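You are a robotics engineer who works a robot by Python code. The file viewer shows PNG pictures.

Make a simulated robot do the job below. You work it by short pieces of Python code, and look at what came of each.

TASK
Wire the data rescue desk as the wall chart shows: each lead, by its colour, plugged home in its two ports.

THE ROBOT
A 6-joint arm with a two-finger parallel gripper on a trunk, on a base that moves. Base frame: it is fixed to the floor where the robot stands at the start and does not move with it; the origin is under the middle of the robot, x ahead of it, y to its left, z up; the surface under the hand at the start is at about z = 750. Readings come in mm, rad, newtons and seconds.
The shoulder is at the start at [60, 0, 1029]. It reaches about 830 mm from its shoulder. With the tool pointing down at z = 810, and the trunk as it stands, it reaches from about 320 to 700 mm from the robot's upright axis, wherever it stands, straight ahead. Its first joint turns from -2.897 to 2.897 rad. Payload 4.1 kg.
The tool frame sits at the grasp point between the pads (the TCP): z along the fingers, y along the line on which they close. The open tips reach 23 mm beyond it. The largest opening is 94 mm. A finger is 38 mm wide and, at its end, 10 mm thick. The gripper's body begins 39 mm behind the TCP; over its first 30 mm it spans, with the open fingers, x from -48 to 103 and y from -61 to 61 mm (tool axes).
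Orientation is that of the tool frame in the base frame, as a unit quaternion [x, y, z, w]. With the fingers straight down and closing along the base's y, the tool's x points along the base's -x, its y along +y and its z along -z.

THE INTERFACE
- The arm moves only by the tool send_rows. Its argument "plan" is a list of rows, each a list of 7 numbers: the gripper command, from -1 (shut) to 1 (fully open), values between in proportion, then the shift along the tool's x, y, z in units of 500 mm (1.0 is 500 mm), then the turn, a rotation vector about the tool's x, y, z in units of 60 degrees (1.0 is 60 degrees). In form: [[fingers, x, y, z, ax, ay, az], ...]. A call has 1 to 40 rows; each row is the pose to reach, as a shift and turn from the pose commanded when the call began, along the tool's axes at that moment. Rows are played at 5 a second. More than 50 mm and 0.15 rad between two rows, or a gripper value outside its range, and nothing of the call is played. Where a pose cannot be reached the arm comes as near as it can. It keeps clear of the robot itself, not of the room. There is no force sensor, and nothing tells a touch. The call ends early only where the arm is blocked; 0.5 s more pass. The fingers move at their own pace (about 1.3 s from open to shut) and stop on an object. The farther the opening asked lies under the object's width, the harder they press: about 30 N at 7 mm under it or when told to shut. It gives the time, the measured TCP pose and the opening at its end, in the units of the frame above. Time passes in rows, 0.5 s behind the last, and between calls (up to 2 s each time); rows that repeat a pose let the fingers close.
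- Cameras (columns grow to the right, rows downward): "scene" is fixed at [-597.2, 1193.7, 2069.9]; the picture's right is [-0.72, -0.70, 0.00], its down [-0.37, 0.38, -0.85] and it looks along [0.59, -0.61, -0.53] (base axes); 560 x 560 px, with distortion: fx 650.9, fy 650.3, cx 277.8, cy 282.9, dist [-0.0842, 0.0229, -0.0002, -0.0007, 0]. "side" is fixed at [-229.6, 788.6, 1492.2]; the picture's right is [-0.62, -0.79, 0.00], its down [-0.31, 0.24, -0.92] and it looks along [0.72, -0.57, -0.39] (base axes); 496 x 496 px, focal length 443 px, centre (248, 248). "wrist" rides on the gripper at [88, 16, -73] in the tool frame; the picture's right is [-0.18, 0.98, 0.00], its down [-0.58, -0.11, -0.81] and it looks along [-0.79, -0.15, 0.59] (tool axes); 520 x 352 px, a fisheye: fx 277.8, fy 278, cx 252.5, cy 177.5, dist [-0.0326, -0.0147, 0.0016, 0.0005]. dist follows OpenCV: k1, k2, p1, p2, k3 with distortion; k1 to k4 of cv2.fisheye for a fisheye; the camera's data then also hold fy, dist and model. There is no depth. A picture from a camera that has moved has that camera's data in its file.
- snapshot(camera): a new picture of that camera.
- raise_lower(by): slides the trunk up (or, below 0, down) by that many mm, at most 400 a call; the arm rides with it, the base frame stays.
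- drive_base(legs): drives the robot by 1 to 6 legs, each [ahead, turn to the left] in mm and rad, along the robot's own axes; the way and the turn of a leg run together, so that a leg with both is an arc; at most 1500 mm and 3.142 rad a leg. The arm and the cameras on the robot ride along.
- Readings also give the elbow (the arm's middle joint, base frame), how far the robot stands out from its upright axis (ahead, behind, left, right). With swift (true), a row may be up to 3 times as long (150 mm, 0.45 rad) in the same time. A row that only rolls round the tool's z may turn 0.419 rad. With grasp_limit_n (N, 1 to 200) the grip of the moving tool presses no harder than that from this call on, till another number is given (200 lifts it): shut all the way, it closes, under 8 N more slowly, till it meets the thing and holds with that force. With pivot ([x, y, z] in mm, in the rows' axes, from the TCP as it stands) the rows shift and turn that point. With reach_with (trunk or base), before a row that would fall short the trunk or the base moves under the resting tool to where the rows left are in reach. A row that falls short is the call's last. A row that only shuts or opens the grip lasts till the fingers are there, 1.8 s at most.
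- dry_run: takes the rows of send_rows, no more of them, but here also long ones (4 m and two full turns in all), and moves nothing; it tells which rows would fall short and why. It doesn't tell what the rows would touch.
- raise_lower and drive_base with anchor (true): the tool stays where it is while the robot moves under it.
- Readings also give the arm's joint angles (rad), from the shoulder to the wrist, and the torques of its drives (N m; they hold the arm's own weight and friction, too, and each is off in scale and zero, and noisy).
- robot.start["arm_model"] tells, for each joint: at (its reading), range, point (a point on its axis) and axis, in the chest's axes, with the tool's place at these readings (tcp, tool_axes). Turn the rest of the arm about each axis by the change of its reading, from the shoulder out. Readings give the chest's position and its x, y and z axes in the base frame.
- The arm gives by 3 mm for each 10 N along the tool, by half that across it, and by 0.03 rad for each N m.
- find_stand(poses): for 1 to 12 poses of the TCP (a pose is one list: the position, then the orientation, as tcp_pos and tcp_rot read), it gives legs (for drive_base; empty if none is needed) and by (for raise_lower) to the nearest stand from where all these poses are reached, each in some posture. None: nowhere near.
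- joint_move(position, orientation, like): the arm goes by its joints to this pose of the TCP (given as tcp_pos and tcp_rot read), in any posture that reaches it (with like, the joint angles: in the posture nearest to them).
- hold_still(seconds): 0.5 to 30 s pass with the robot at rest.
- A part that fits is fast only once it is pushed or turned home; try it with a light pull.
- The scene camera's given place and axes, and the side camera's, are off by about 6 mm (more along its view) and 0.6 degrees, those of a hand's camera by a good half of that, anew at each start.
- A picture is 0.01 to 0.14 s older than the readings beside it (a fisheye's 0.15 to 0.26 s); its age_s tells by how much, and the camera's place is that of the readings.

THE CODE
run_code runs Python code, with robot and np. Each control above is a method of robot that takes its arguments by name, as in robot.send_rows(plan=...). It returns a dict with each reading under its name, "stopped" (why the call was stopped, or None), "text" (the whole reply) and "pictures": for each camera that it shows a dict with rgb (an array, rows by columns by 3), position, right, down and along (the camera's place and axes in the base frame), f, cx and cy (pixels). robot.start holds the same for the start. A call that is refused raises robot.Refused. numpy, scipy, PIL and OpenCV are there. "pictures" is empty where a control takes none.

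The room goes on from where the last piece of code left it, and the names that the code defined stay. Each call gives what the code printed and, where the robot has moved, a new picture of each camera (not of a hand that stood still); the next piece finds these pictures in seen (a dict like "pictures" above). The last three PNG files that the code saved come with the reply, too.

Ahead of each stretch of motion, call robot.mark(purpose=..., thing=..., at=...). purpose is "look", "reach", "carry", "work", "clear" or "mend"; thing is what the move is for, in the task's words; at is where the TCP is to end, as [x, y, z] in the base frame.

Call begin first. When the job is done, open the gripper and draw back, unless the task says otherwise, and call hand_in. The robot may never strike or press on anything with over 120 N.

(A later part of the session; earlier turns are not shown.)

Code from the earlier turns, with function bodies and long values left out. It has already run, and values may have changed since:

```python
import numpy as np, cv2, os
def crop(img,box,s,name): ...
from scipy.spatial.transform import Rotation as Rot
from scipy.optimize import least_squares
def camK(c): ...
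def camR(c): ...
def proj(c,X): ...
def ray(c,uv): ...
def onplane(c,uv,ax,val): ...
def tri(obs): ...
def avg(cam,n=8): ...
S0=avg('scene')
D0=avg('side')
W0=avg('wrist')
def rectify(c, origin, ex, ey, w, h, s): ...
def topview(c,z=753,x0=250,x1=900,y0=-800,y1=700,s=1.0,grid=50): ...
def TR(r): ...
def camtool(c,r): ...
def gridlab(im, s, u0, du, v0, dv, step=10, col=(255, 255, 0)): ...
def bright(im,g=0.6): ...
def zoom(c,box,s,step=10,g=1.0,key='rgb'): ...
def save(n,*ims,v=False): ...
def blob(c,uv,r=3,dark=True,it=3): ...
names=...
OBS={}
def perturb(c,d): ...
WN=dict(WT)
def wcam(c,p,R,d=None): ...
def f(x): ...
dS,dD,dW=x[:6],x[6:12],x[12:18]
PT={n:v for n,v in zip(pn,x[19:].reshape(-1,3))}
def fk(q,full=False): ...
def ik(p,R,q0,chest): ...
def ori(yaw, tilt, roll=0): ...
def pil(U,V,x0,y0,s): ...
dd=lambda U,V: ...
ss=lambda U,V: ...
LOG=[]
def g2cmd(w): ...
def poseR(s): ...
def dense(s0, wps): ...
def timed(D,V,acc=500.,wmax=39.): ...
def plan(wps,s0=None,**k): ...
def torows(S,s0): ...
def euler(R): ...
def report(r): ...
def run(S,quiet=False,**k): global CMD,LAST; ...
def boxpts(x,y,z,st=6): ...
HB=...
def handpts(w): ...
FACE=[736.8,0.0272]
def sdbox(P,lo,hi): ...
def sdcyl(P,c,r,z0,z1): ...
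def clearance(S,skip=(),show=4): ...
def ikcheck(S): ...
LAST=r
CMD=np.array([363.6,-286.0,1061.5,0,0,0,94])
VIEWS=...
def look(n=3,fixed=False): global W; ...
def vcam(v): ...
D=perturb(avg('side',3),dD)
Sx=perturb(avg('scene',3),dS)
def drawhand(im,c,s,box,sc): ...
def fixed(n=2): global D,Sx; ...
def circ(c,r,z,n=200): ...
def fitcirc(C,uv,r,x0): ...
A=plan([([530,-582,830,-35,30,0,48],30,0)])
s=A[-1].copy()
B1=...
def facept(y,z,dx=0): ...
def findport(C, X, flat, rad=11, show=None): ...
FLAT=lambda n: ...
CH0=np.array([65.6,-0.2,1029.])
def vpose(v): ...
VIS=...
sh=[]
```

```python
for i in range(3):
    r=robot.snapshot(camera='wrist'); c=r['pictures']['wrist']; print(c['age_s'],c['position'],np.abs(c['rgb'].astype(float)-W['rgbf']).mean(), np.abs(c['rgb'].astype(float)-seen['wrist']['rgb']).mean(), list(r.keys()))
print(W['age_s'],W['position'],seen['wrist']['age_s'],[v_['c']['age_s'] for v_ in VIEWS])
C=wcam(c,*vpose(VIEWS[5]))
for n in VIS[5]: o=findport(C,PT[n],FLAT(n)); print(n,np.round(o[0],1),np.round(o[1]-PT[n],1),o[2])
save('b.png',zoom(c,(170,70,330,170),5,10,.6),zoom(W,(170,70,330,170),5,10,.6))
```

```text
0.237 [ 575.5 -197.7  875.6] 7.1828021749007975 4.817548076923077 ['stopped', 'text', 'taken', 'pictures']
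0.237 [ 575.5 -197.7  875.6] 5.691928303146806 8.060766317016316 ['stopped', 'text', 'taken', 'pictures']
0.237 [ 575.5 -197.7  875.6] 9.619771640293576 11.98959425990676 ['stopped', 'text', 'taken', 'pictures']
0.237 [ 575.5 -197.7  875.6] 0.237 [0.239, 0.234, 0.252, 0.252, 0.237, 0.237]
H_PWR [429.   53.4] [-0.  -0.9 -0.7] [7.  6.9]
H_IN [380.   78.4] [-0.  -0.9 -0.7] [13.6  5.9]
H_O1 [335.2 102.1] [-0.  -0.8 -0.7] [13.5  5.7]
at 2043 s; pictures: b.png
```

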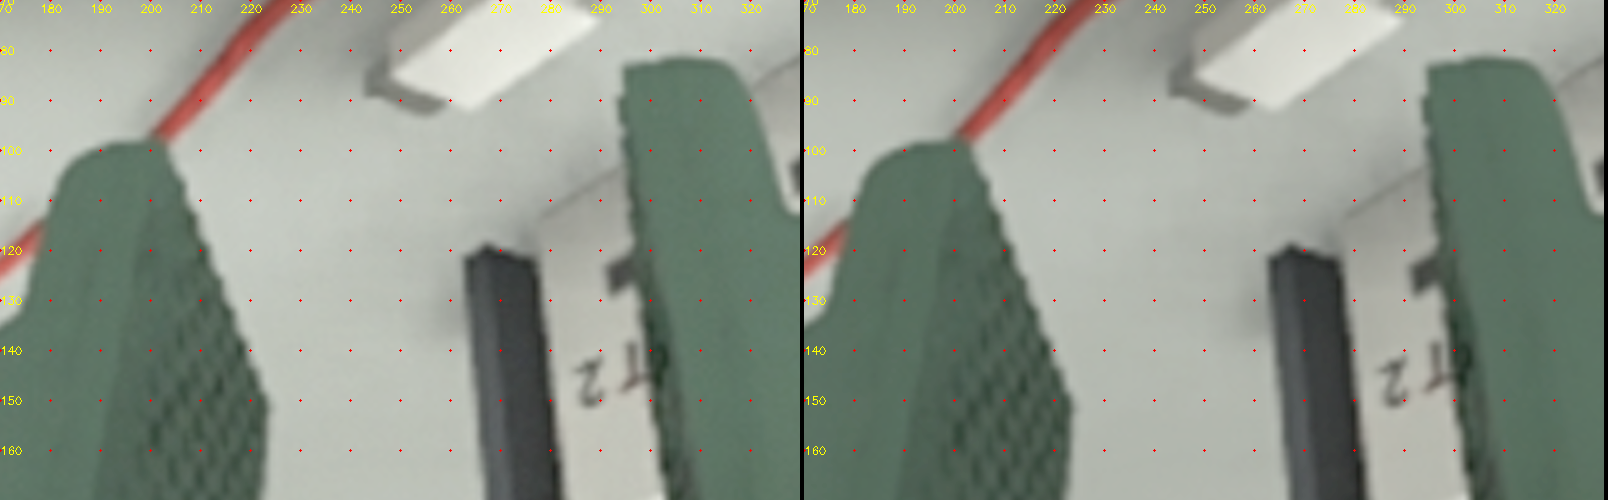

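```python
def settle(t=0.5):
    global LAST
    LAST=robot.hold_still(seconds=t); LOG.append((CMD.copy(),{a:b for a,b in LAST.items() if a!='pictures'})); report(LAST)
settle(); v=look(); C=vcam(v); v['obs']={}
for n in VIS[5]: o=findport(C,PT[n],FLAT(n)); v['obs'][n]=o[0]; print(n,np.round(o[0],1),np.round(o[1]-PT[n],1),o[2])
save('b.png',zoom(W,(230,50,310,110),12,5,.9),zoom(W,(170,70,330,170),5,10,.6))
```

```text
t 2043.7 stopped None | tcp [ 638.8 -284.8  836.3] [-44.88  20.15   0.1 ] open 35.6 | read-cmd [-1.2  0.2  1.3] [0.12 0.15 0.1 ] | q [ 0.475  0.852  1.477 -0.222  0.485  0.489] tq [ 1.20e-01 -1.73e+01 -6.70e+00 -2.20e-01 -3.60e-01 -1.00e-02]
view 6 cam-cmd [0.3 0.  2.2] [0.02 0.06 0.14] fk-cmd [-1.   0.4  0.9] [0.09 0.2  0.14] chest [65.2, -0.1, 1026.9] [1. 0. 0.]
H_PWR [429.1  53.5] [-0.  -0.9 -0.6] [6.9 6.9]
H_IN [380.1  78.4] [-0.  -0.9 -0.7] [13.6  5.9]
H_O1 [335.2 102.2] [-0.  -0.8 -0.7] [13.6  5.8]
at 2044 s; pictures: scene, wrist, side, b.png
```

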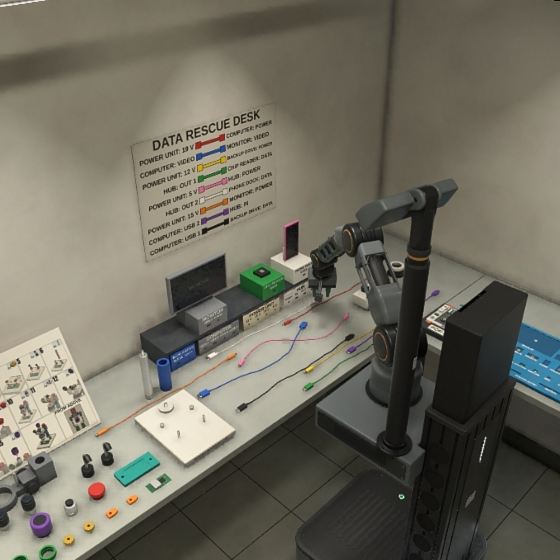

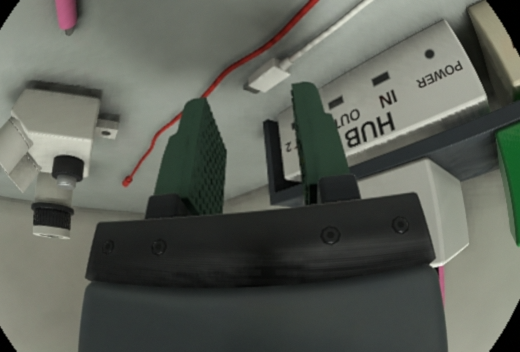

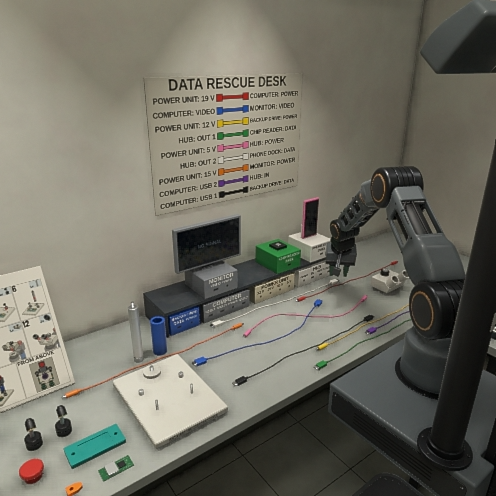

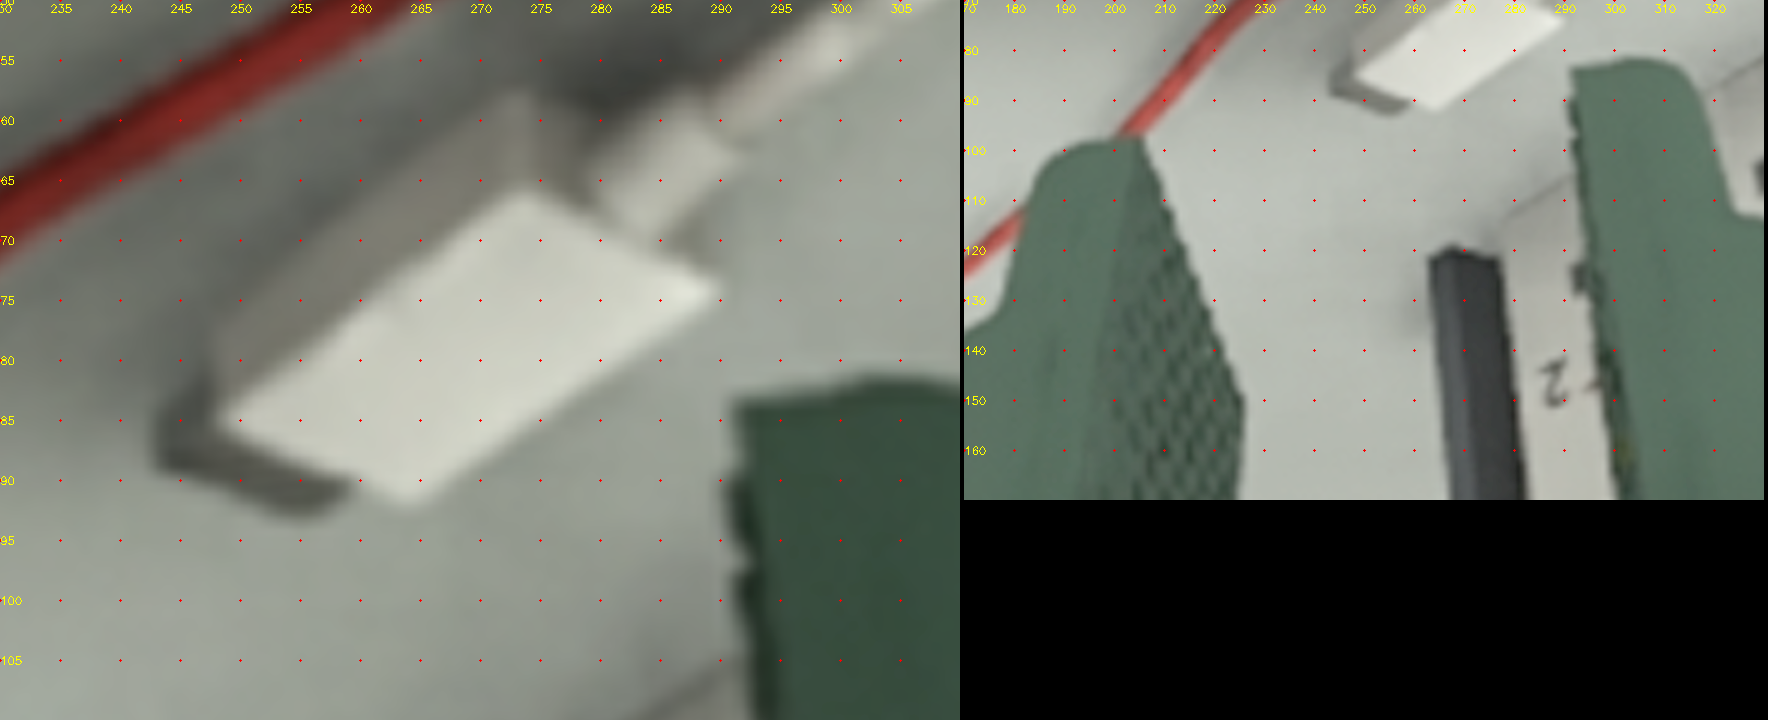

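```python
del VIEWS[3]['obs']; del VIEWS[5]['obs']; VIEWS[1]['sp']=1.0; VIEWS[2]['sp']=1.0
FOBS=[(93.9,1,-1,(147.2,109.3),.6),(93.9,1,1,(358.2,77.6),.6),(93.9,-1,-1,(175.5,159.5),1),(93.9,-1,1,(353.2,134),3),(35.6,1,-1,(205.3,96.8),.6),(35.6,1,1,(291.2,83.0),.6),(35.6,-1,-1,(226.3,151),1)]
DEV={'BD':names[0:2],'C':names[2:6],'PU':names[6:10],'H':names[10:14],'M':names[14:16],'CH':['CHIP'],'DK':['DOCK']}
BAX=None
def portmodel(g):
    # g: slope, pitch, zlow, zup, then (dx,y0) per device
    out={}; b=g[0]; e=np.array([-b,-1,0])/np.hypot(1,b)
    for k,(dn,ns) in enumerate(DEV.items()):
        dx,y0=g[4+2*k:6+2*k]
        for j,n in enumerate(ns): out[n]=np.array([737+dx+b*y0,y0,g[2] if k<4 else g[3]])+e*g[1]*j
    return out
G=np.r_[.0272,41,771,853,np.array([[0,PT[ns[0]][1]] for ns in DEV.values()]).ravel()]
FG=np.array([19,19,23,0.3])
def ba(verbose=True):
    global dW,dS,dD,G,FG,PORT,FACE
    vs=[v for v in VIEWS if v.get('obs')]; ng=len(G)
    def f(x,out=None):
        dw=x[:6]; g=x[18:18+ng]; fg=x[18+ng:22+ng]; dv=x[22+ng:].reshape(-1,6); Pm=portmodel(g); res=[]
        for v,d in zip(vs,dv):
            C=wcam(v['c'],v['pf']+v.get('ch',CH0)+d[:3],Rot.from_rotvec(d[3:]).as_matrix()@v['Rf'],dw); ns=list(v['obs'])
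            e=proj(C,[Pm[n] for n in ns])-np.array([v['obs'][n] for n in ns]); res+=list((e/.3).ravel())
            res+=list(d[:3]/v.get('sp',.35))+list(d[3:]/.0008)
            if out is not None: out.append((ns,np.round(e,1).tolist(),np.round(d[:3],1)))
        for k,c in(('S',perturb(S0,x[6:12])),('D',perturb(D0,x[12:18]))):
            ns=[n for n in names if n!='BD_PWR']; res+=list(((proj(c,[Pm[n] for n in ns])-np.array([OBS[n][k] for n in ns]))/.2).ravel())
        for o in(6,12): res+=list(x[o:o+3]/6)+list(x[o+3:o+6]/.008)
        Wt=perturb(WN,dw); fe=[(proj(Wt,[fg[0] if a>0 else -fg[1],b*(w/2+fg[3]),fg[2]])[0]-uv)/sg for w,a,b,uv,sg in FOBS]
        res+=list(np.ravel(fe)); res+=list((fg-[19,19,23,.3])/[1,1,.7,.5]); res+=list(dw[:3]/2.5)+list(dw[3:]/.005)
        dx=g[4::2]; res+=list((dx[1:4]-dx[0:3])/.7)+list((dx[5:7]-dx[4:6])/.7)+[(dx[4]-dx[1])/5]
        if out is not None: out.append(np.round(fe,1).tolist())
        return np.array(res)
    x0=np.r_[dW,dS,dD,G,FG,np.array([np.r_[v.get('dp',np.zeros(3)),v.get('dr',np.zeros(3))] for v in vs]).ravel()]
    o=least_squares(f,x0,loss='soft_l1',x_scale='jac',max_nfev=40); x=o.x
    dW,dS,dD,G,FG=x[:6],x[6:12],x[12:18],x[18:18+ng],x[18+ng:22+ng]
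    for v,d in zip(vs,x[22+ng:].reshape(-1,6)): v['dp'],v['dr']=d[:3],d[3:]
    PORT=portmodel(G); FACE=[737+np.mean(G[4:12:2]),G[0]]
    sd=np.sqrt(np.diag(np.linalg.inv(o.jac.T@o.jac)))
    print('mount',np.round(dW[:3],2),np.round(np.degrees(dW[3:]),2),'sd',np.round(sd[:3],2),np.round(np.degrees(sd[3:6]),2),'fingers',np.round(FG,2),'rms',np.sqrt(np.mean(o.fun**2)).round(2))
    print('G',np.round(G,3).tolist(),'sd',np.round(sd[18:18+ng],2).tolist())
    if verbose:
        out=[]; f(x,out); [print(a) for a in out]
ba()
C=vcam(v)
top=np.array([[273.5,65.5],[290,74],[263.5,92.3],[247.7,85]])
for z in(758,760,762):
    Q=onplane(C,top,2,z); print(z,np.round(Q[:,:2],1).tolist(),np.round(np.linalg.norm(Q-np.roll(Q,1,0),axis=1),1), 'bottom',np.round(onplane(C,[[272.7,57.3],[247.7,77]],2,z-9)[:,:2],1).tolist())
```

```text
mount [-1.84 -1.56 -0.53] [-0.16  0.07 -0.11] sd [0.8  0.26 0.92] [0.08 0.09 0.11] fingers [18.81 18.25 22.94  0.81] rms 0.76
G [0.027, 40.993, 771.143, 853.425, -0.536, 274.1, -0.544, 166.591, -0.434, -25.009, -0.442, -216.859, -0.426, 145.942, -0.346, -144.44, -0.586, -294.18] sd [0.0, 0.14, 1.1, 1.07, 1.44, 1.46, 1.37, 1.28, 1.37, 1.01, 1.4, 0.82, 1.36, 1.29, 1.39, 1.02, 1.45, 0.89]
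(['BD_DATA', 'C_USBa', 'C_VID', 'PU4', 'H_PWR', 'H_O2', 'M_VID'], [[-0.1, -0.0], [-0.3, 0.0], [0.0, 0.1], [0.1, 0.0], [0.1, 0.0], [0.0, -0.1], [-0.2, 0.1]], array([ 0.1, -0. , -0. ]))
(['BD_DATA', 'BD_PWR', 'C_USBa', 'C_VID', 'C_PWR', 'PU4', 'H_PWR', 'H_O2', 'M_VID', 'M_PWR', 'CHIP', 'DOCK'], [[0.1, -0.1], [0.1, 2.7], [-0.1, -0.0], [0.0, -0.0], [0.0, 0.0], [0.1, -0.1], [0.1, -0.1], [-0.1, -0.1], [0.0, -0.0], [0.0, 0.0], [-0.0, 0.0], [-0.1, -0.1]], array([-1. ,  0.3,  0. ]))
(['C_VID', 'C_PWR', 'C_USBb', 'PU1', 'PU2', 'PU3', 'H_PWR', 'H_O2', 'DOCK'], [[0.2, -0.1], [-0.0, -0.1], [0.0, -0.1], [-0.0, -0.1], [-0.0, -0.0], [-0.0, -0.0], [-0.1, 0.0], [-0.0, 0.1], [0.1, 0.3]], array([-0.7, -0.2,  0.8]))
(['H_PWR', 'H_IN', 'H_O1'], [[-0.1, 0.0], [0.0, -0.0], [0.1, 0.0]], array([ 0.1,  0. , -0. ]))
[[-0.1, -0.3], [-0.2, 0.1], [0.3, -0.7], [-0.2, 1.0], [-0.0, -0.4], [0.1, 0.7], [0.1, 0.7]]
758 [[674.2, -303.5], [689.8, -304.6], [688.2, -332.8], [672.4, -330.8]] [27.4 15.7 28.3 15.9] bottom [[675.7, -304.6], [674.1, -332.3]]
760 [[672.5, -301.7], [687.8, -302.8], [686.2, -330.5], [670.7, -328.6]] [27.  15.4 27.8 15.6] bottom [[674.0, -303.0], [672.5, -330.2]]
762 [[670.7, -299.9], [685.8, -301.0], [684.3, -328.3], [669.1, -326.4]] [26.5 15.1 27.3 15.3] bottom [[672.4, -301.3], [670.9, -328.1]]
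at 2044 s; pictures: none, as the robot has not moved
```

```python
def faceview(C,y0,y1,z0,z1,s=8,dx=0,step=10,g=1):
    return gridlab(bright(rectify(C,facept(y1,z1,dx),[-FACE[1],-1,0],[0,0,-1],y1-y0,z1-z0,s),g),s,y1,-1,z1,-1,step)
def deskview(C,x0,x1,y0,y1,z,s=8,step=10,g=1):
    return gridlab(bright(rectify(C,[x1,y1,z],[0,-1,0],[-1,0,0],y1-y0,x1-x0,s),g),s,y1,-1,x1,-1,step)
fixed()
C2=vcam(VIEWS[2])
save('a.png',faceview(C,-320,-190,740,840,6),deskview(C,630,730,-360,-250,753,6))
save('b.png',deskview(C2,640,685,-175,-105,756,10,5),deskview(C2,585,640,-200,-130,758,10,5))
b=np.array([315,205,385,290]); z=zoom(D,b,8,0,.6); b2=np.array([295,230,365,315]); z2=zoom(Sx,b2,8,0,.6); save('c.png',z,drawhand(z,D,CMD,b,8),z2)
```

```text
at 2044 s; pictures: a.png, b.png, c.png
```

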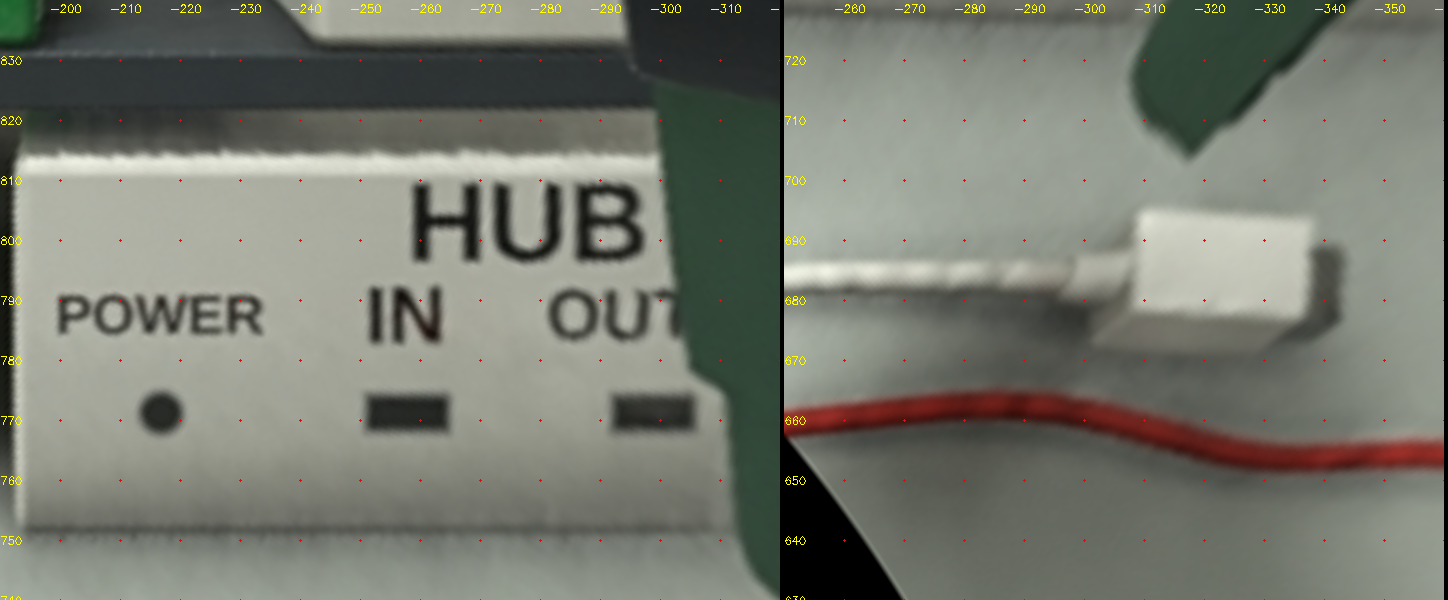

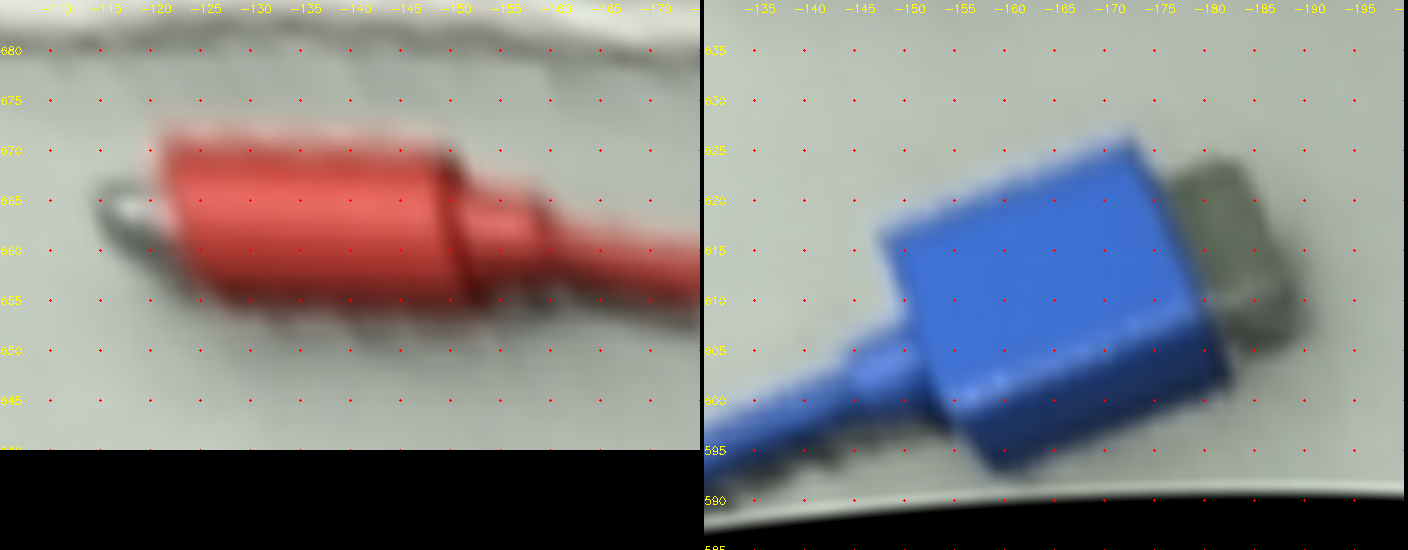

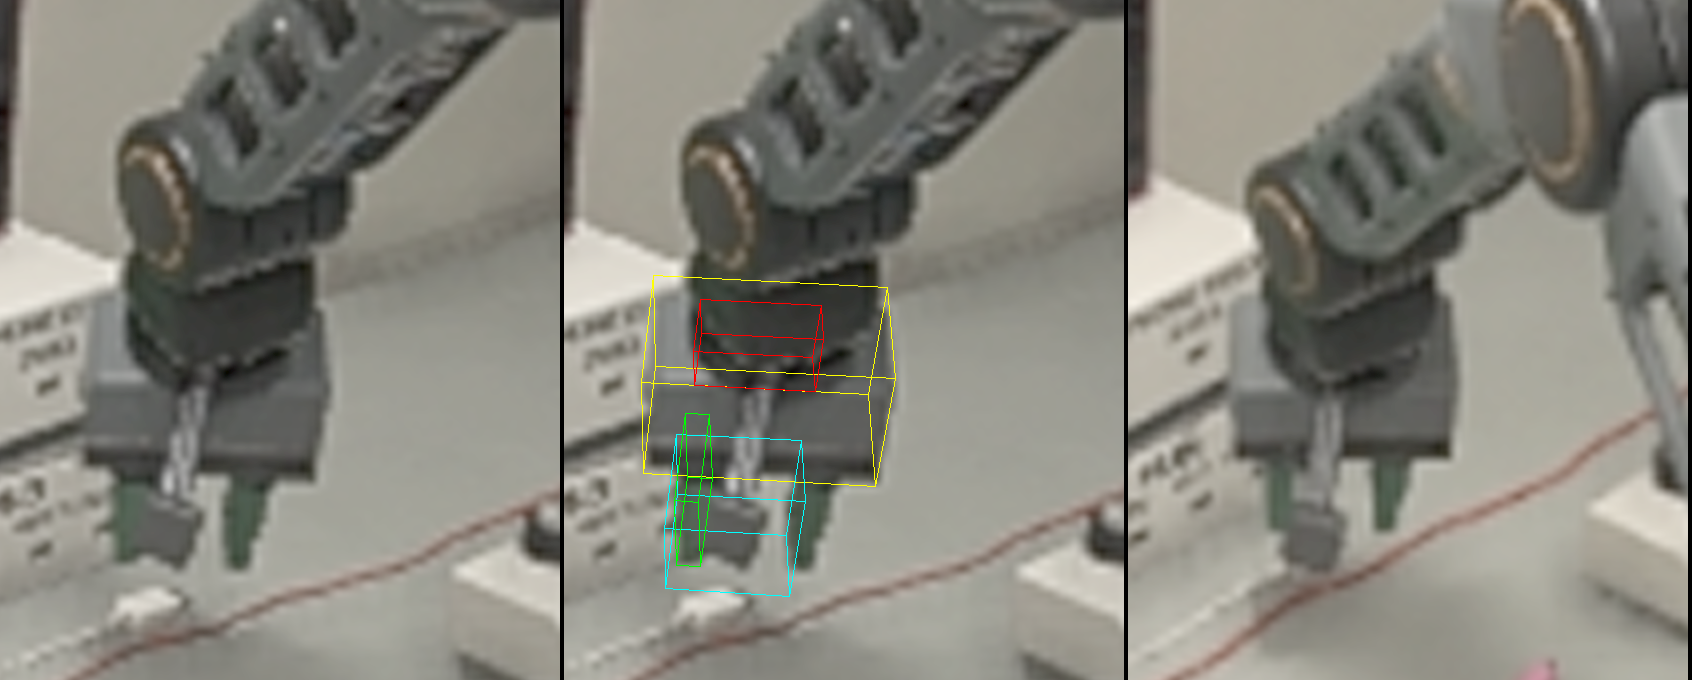

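```python
ZT=751.1
CORN=np.array([19,0,23.])
def at(cx,cy,h,yaw,tilt,roll=0,w=0):
    # state whose lowest finger corner is at (cx,cy), h above the desk
    return np.r_[np.array([cx,cy,ZT+h])-ori(yaw,tilt,roll)@CORN,yaw,tilt,roll,w]
def hdir(yaw): return np.array([np.cos(np.radians(yaw)),np.sin(np.radians(yaw)),0])
def corner(v): p,R=vpose(v); return p+R@CORN
def stepgrip(S,w,i=0): S=np.array(S); S[i:,6]=w; return S
def hold(S,n=2): return np.vstack([S]+[S[-1]]*n)
HB['rail']=boxpts((-27,27),(-47,47),(-96,-39))
S=plan([(at(676,-279,32,-89,20,5,13),150,10),(at(683,-279,14,-90,20,6,13),60,0)]); S=hold(stepgrip(S,13)); clearance(S); ikcheck(S)
robot.mark(purpose='reach',thing='white lead, right plug',at=at(676,-295,.3,-89,20)[:3].tolist())
run(S); v=look(); C=vcam(v); print(corner(v))
save('a.png',zoom(W,(130,0,390,230),4,20,.8),deskview(C,640,720,-350,-260,755,6))
```

```text
clear: [(('rail', 'shelf'), 5.9, 8), (('rail', 'dock'), 8.1, 8), (('finger', 'table'), 12.3, 8), (('wrist', 'dock'), 19.6, 8)] rows 11
ik err 0.0 qmin [ 0.4   0.86  1.12 -0.43  0.5   0.53] qmax [ 0.47  1.1   1.46 -0.23  0.73  1.48] maxstep [0.01 0.04 0.06 0.05 0.05 0.17]
t 2046.0 stopped None | tcp [ 678.6 -289.3  794. ] [-89.88  19.98   5.82] open 12.5 | read-cmd [-1.5 -0.3  0.9] [ 0.12 -0.02 -0.18] | q [ 0.401  1.105  1.124 -0.431  0.73   1.484] tq [  0.27 -19.83  -6.68  -0.42  -0.25  -0.08]
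view 7 cam-cmd [ 0.8  0.8 -0.3] [ 0.04 -0.1  -0.31] fk-cmd [-0.5  0.4  0.9] [ 0.04  0.   -0.35] chest [65.1, -0.1, 1026.9] [1. 0. 0.]
[ 682.32093007 -278.58881361  765.9780555 ]
at 2046 s; pictures: scene, wrist, side, a.png
```

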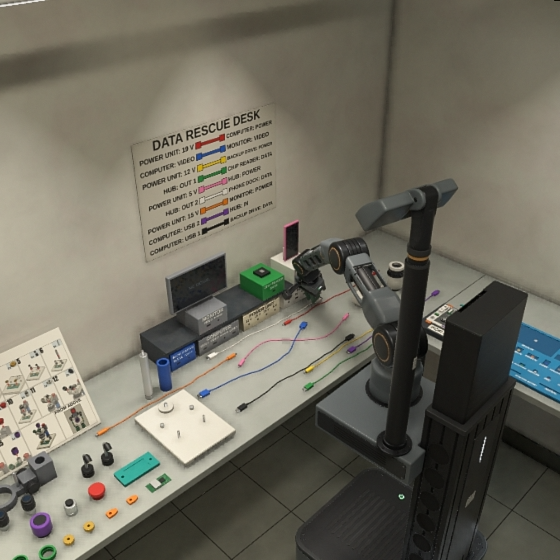

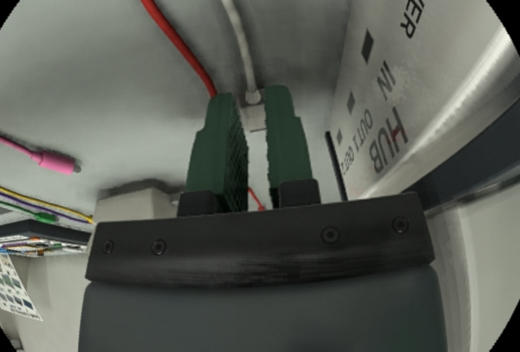

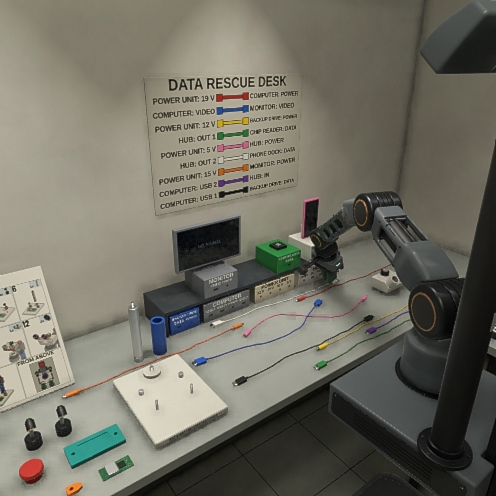

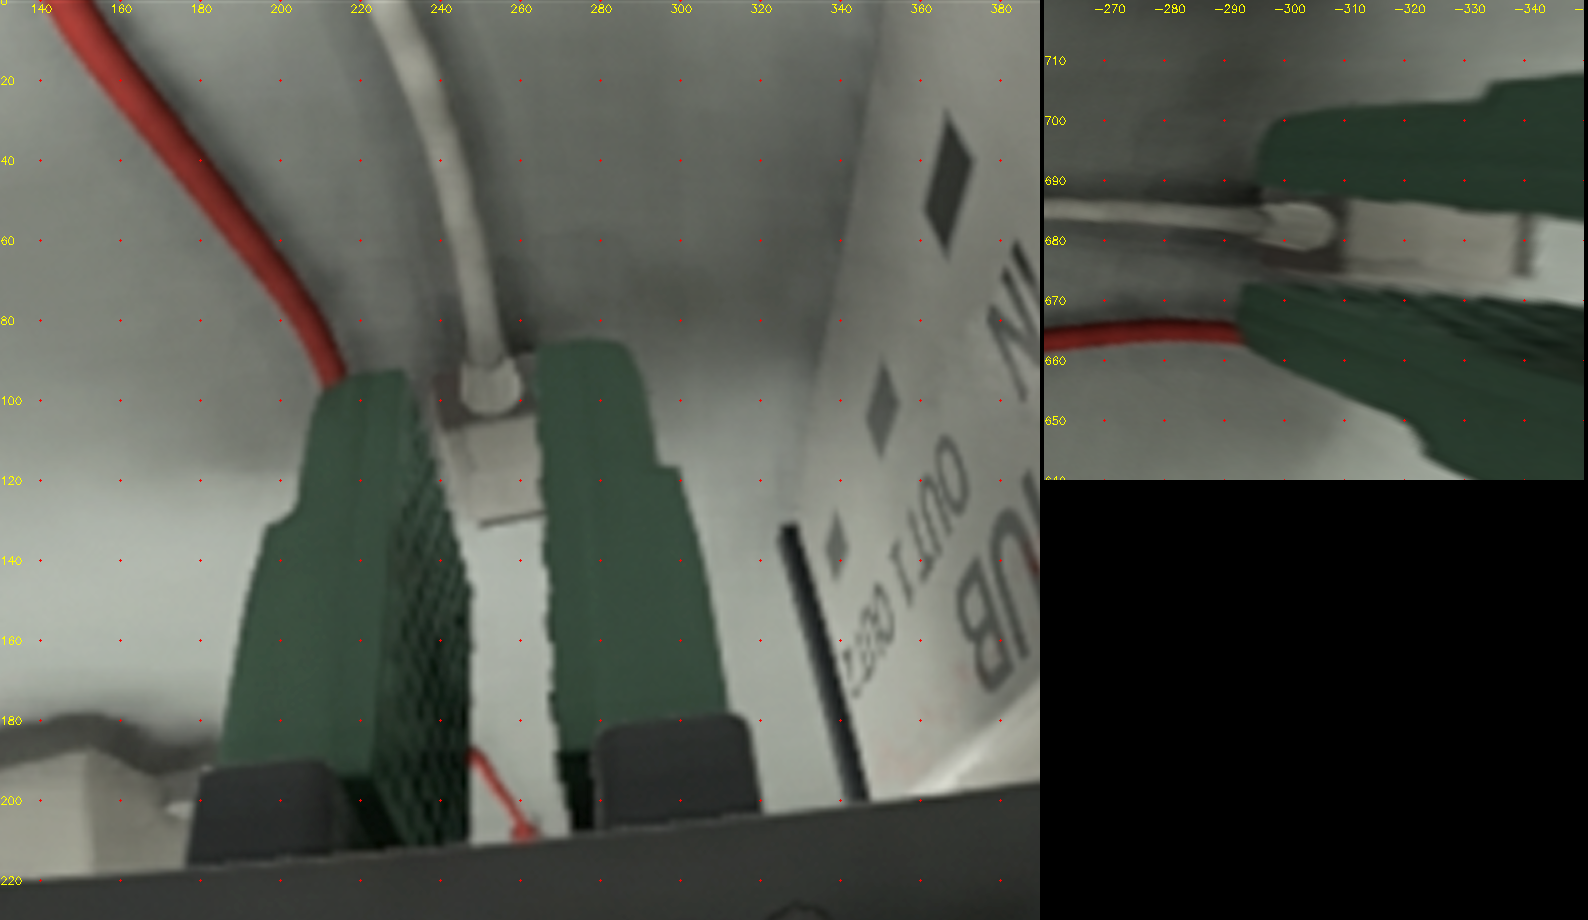

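```python
v['obs']={}; sh=[]
for n in('H_IN','H_O1','H_O2'):
    o=findport(C,PORT[n],True,show=sh); v['obs'][n]=o[0]; print(n,np.round(o[1]-PORT[n],2),o[2])
FOBS+=[(12.5,1,-1,(231.3,92.2),.6),(12.5,1,1,(264.2,85.3),.6)]
ba(False); C=vcam(v); C6=vcam(VIEWS[6])
print(tri([(C,np.array([240,107.5])),(C6,np.array([273.5,65.5]))]),tri([(C,np.array([238.7,93.8])),(C6,np.array([272.7,57.3]))]))
print(np.round(onplane(C6,top,2,758.6),1), corner(v))
save('a.png',zoom(W,(225,75,280,140),14,5,.8),zoom(VIEWS[6]['c'],(235,50,300,100),12,5,.8))
```

```text
H_IN [0.01 0.54 0.74] [13.4  5.9]
H_O1 [0.04 1.42 0.52] [13.4  6.1]
H_O2 [0.03 1.29 0.45] [13.3  6.2]
mount [-1.81 -1.56 -0.53] [-0.16  0.04 -0.08] sd [0.66 0.22 0.82] [0.07 0.07 0.1 ] fingers [18.81 18.25 22.95  0.83] rms 0.77
G [0.028, 41.02, 770.968, 853.324, 0.027, 274.135, 0.041, 166.554, 0.194, -25.174, 0.23, -217.169, 0.124, 145.885, 0.244, -144.681, 0.036, -294.531] sd [0.0, 0.13, 0.91, 0.92, 0.96, 1.39, 0.86, 1.2, 0.87, 0.92, 0.89, 0.64, 0.92, 1.21, 0.96, 0.9, 1.03, 0.7]
(array([ 674.53176551, -304.00471865,  758.03014333]), [array([-0.3, -0.4]), array([-0. ,  0.4])]) (array([ 675.20583992, -304.23843381,  749.57844622]), [array([0.1, 0.2]), array([-0. , -0.1])])
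[[ 673.8 -303.2  758.6]
 [ 689.3 -304.3  758.6]
 [ 687.7 -332.4  758.6]
 [ 672.  -330.4  758.6]] [ 682.26536766 -278.47694792  766.00139428]
at 2046 s; pictures: a.png
```

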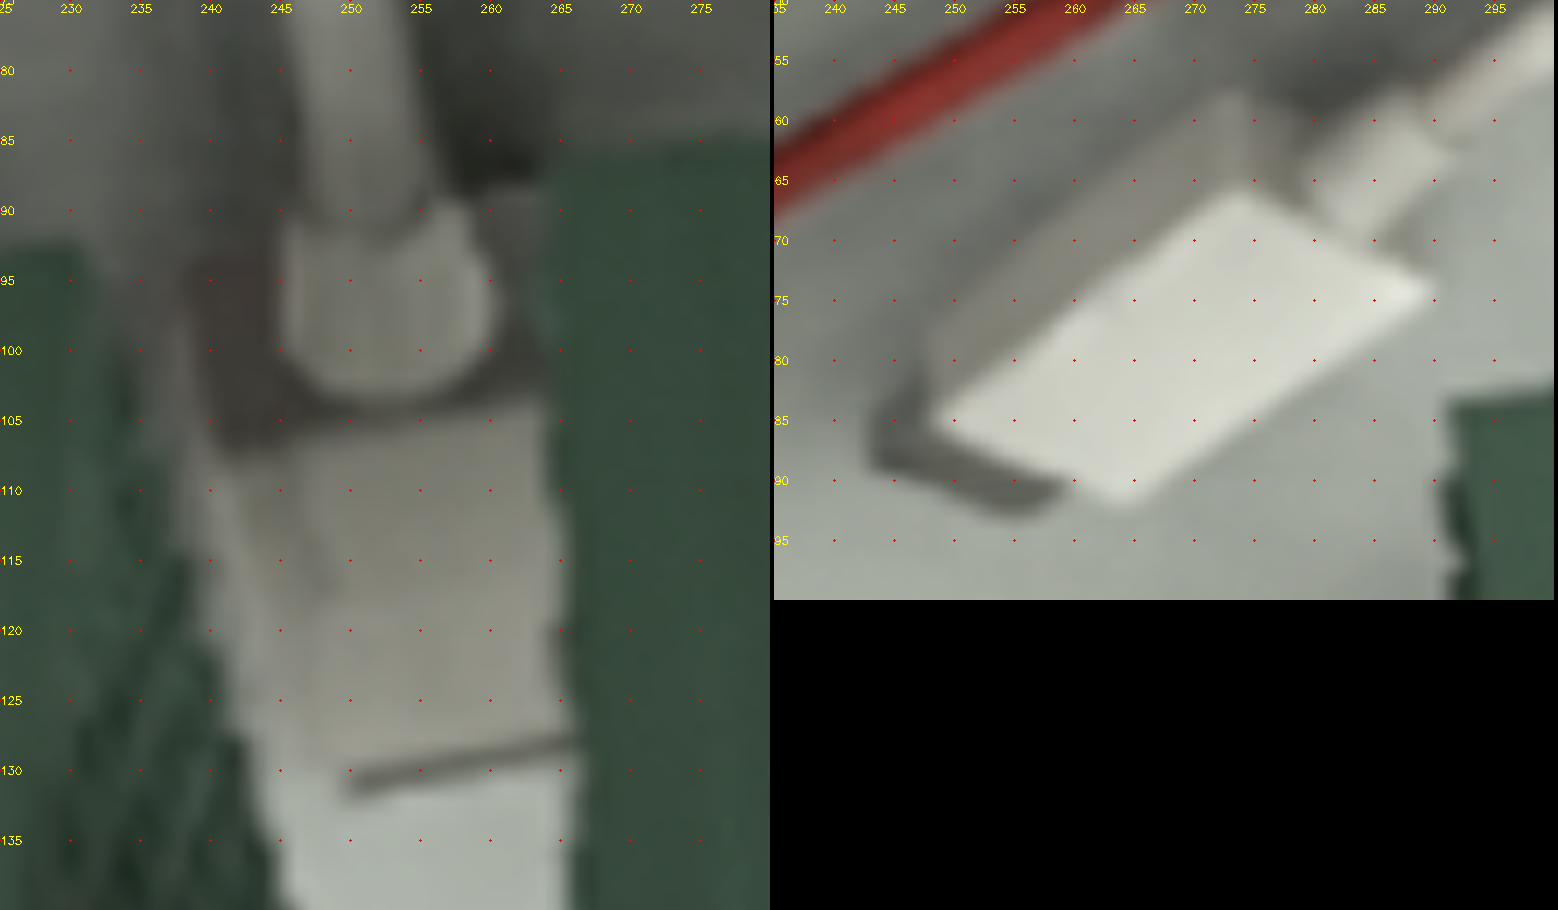

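```python
ZT=750.3
A=plan([(at(683.3,-278,1.6,-90,20,6,13),45,0)])
B=stepgrip(plan([(at(676.3,-279,0.3,-89,20,0,34),25,0)],s0=A[-1],wmax=14),34)
S=hold(np.vstack([A,B]),2); clearance(S); run(S); v=look(); C=vcam(v); print(corner(v))
save('a.png',zoom(W,(130,0,390,230),4,20,.8),deskview(C,640,720,-350,-260,758.2,6))
```

```text
clear: [(('finger', 'table'), -1.1, 2), (('rail', 'shelf'), 5.2, 6), (('rail', 'dock'), 7.3, 6), (('wrist', 'dock'), 12.5, 6)] rows 9
t 2047.9 stopped None | tcp [ 674.9 -289.8  779.9] [-89.13  19.97   0.26] open 34.5 | read-cmd [-1.6 -0.8  1.2] [-0.13 -0.03  0.26] | q [ 0.394  1.171  1.035 -0.431  0.838  1.436] tq [  0.24 -20.06  -6.68  -0.47  -0.06   0.04]
view 8 cam-cmd [-2.2  0.7  1. ] [-0.12 -0.3   0.22] fk-cmd [-0.7  0.6  1.3] [-0.05 -0.13  0.14] chest [65.2, -0.1, 1026.9] [1. 0. 0.]
[ 675.71375924 -278.36860448  751.89324352]
at 2048 s; pictures: scene, wrist, side, a.png
```

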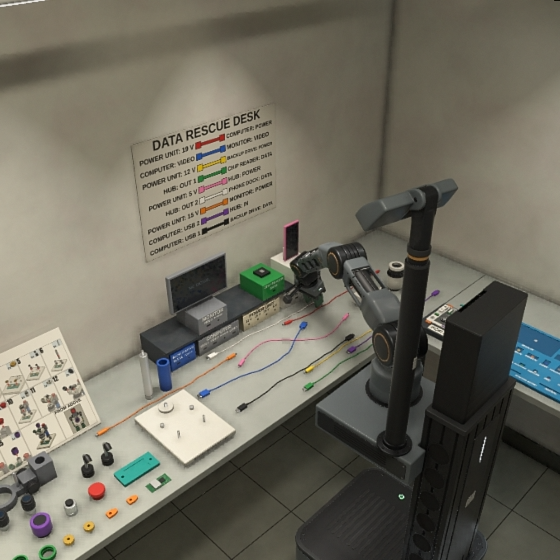

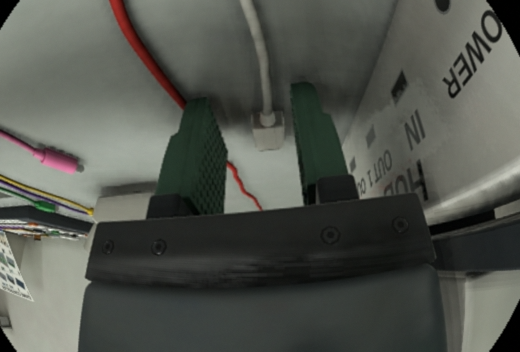

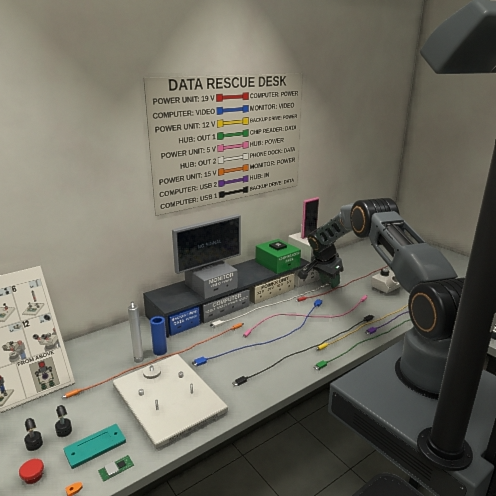

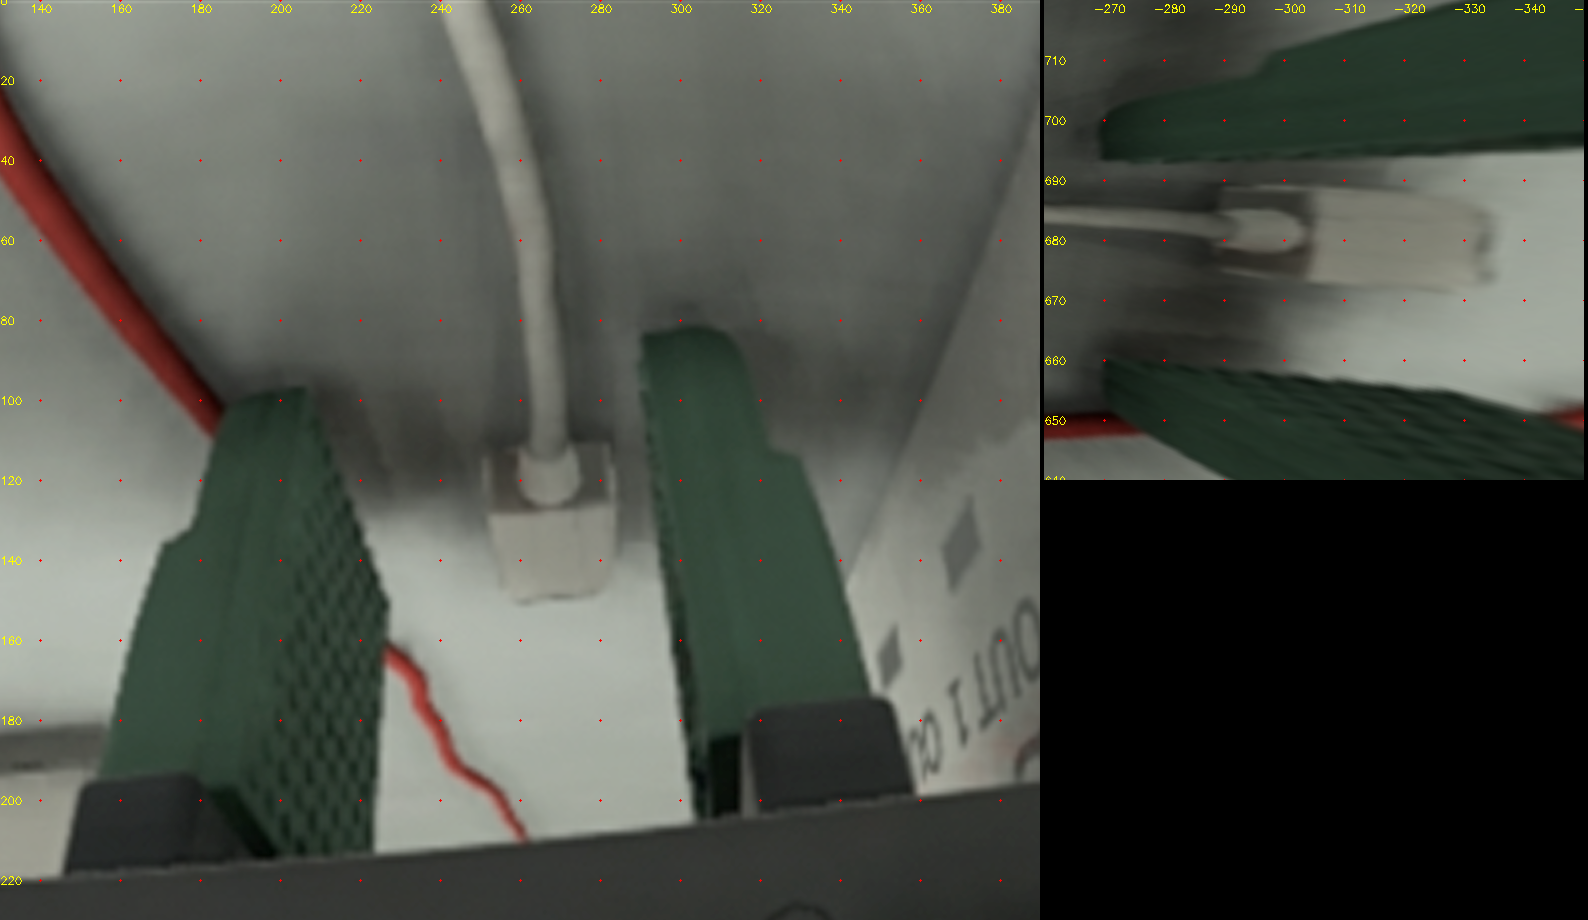

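```python
A=plan([(at(676.5,-295.3,-1.0,-89,20,0,34),45,0)]); s=A[-1].copy(); s[6]=0
S=hold(np.vstack([A,s]),1); clearance(S[:-2]); run(S); v=look(); C=vcam(v); print(corner(v))
save('a.png',zoom(W,(200,50,310,170),8,10,.8),deskview(C,650,710,-350,-280,758.2,8))
```

```text
clear: [(('finger', 'table'), -1.0, 2), (('rail', 'shelf'), 4.5, 2), (('rail', 'dock'), 6.7, 2), (('wrist', 'dock'), 11.8, 2)] rows 3
t 2050.0 stopped None | tcp [ 674.8 -305.1  778.6] [-89.23  19.87   0.19] open 14.6 | read-cmd [-1.9  0.2  1.2] [-0.23 -0.13  0.19] | q [ 0.421  1.203  0.976 -0.419  0.855  1.398] tq [  0.18 -19.9   -6.99  -0.43  -0.02   0.  ]
view 9 cam-cmd [-0.5 -0.4  0.2] [-0.2  -0.36  0.19] fk-cmd [-0.9 -0.7  0.8] [-0.28 -0.16  0.14] chest [65.2, -0.1, 1026.9] [1. 0. 0.]
[ 675.68685129 -295.96350567  750.14152265]
at 2050 s; pictures: scene, wrist, side, a.png
```

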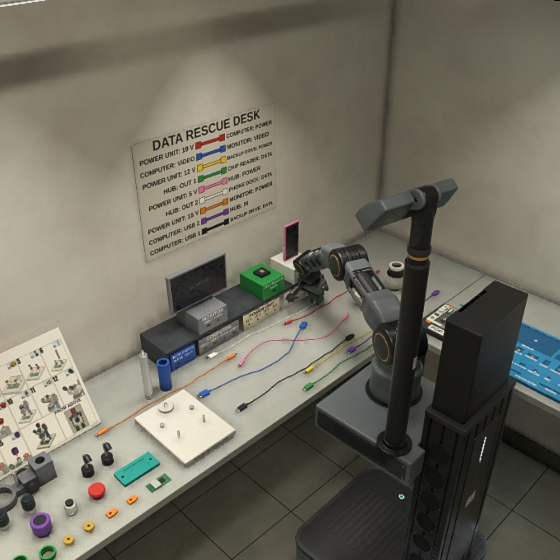

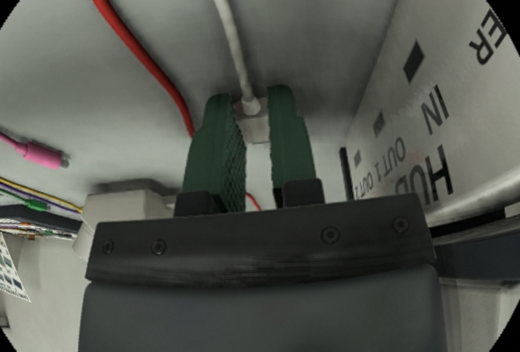

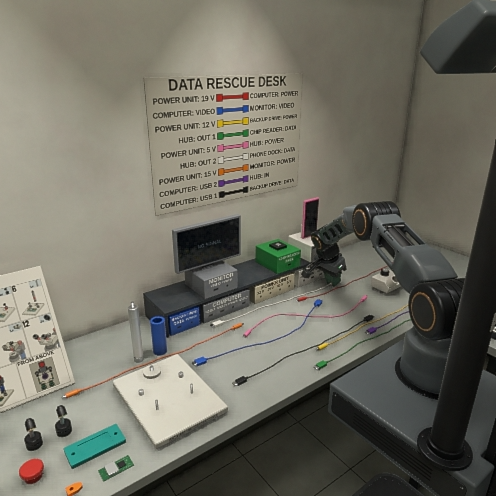

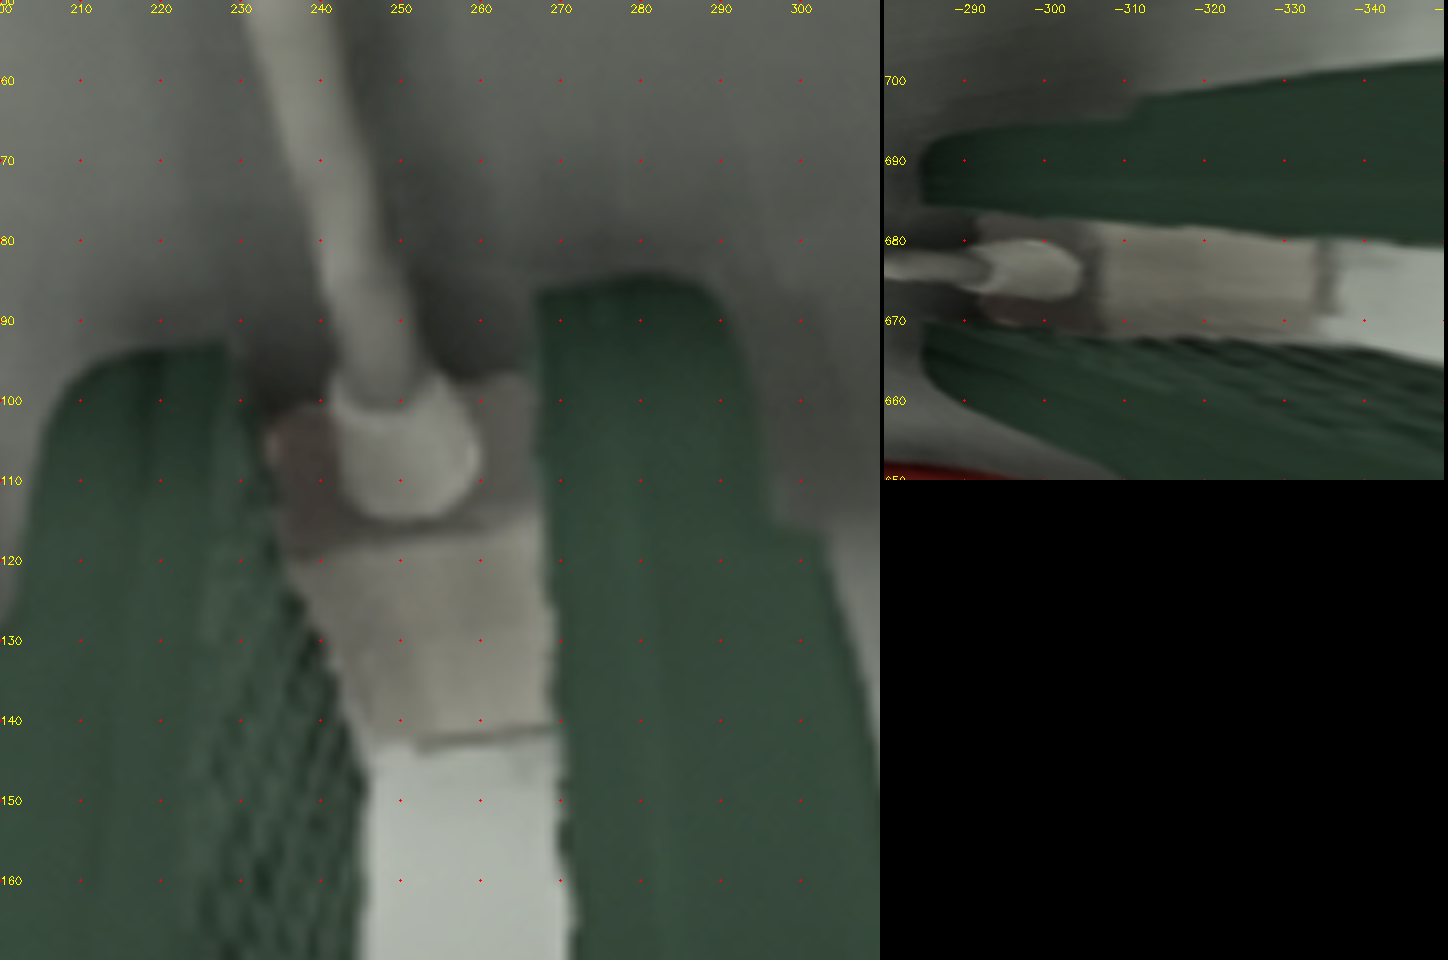

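```python
for i in(7,8,9):
    Ci=vcam(VIEWS[i]); sh=[]
    for n in('H_IN','H_O1','H_O2'):
        o=findport(Ci,PORT[n],True,show=sh)
        if o: print(i,n,np.round(o[1]-PORT[n],2),o[2],np.round(o[0]-proj(Ci,PORT[n])[0],1))
save('a.png',*[faceview(vcam(VIEWS[i]),-370,-230,745,815,8) for i in (7,8,9)],v=True)
```

```text
7 H_IN [-0.   -0.08  0.08] [13.6  6. ] [0.  0.3]
7 H_O1 [ 0.01  0.3  -0.1 ] [13.6  6.1] [ 0.  -0.5]
7 H_O2 [-0.01 -0.31 -0.13] [13.4  6.3] [-0.1  0. ]
8 H_IN [ 0.02  0.62 -0.4 ] [13.7  5.5] [ 0.2 -1.9]
8 H_O1 [0.01 0.33 0.05] [13.6  6. ] [ 0.2 -0.2]
8 H_O2 [-0.   -0.17  0.01] [13.2  6.3] [-0.1  0.1]
9 H_IN [-0.06 -2.01 -0.71] [14.   6.1] [-2.9  2.2]
9 H_O1 [-0.07 -2.43 -1.22] [13.8  5.9] [-2.3  0. ]
9 H_O2 [-0.13 -4.73 -1.16] [14.4  6.5] [-2.3  1. ]
at 2050 s; pictures: a.png
```

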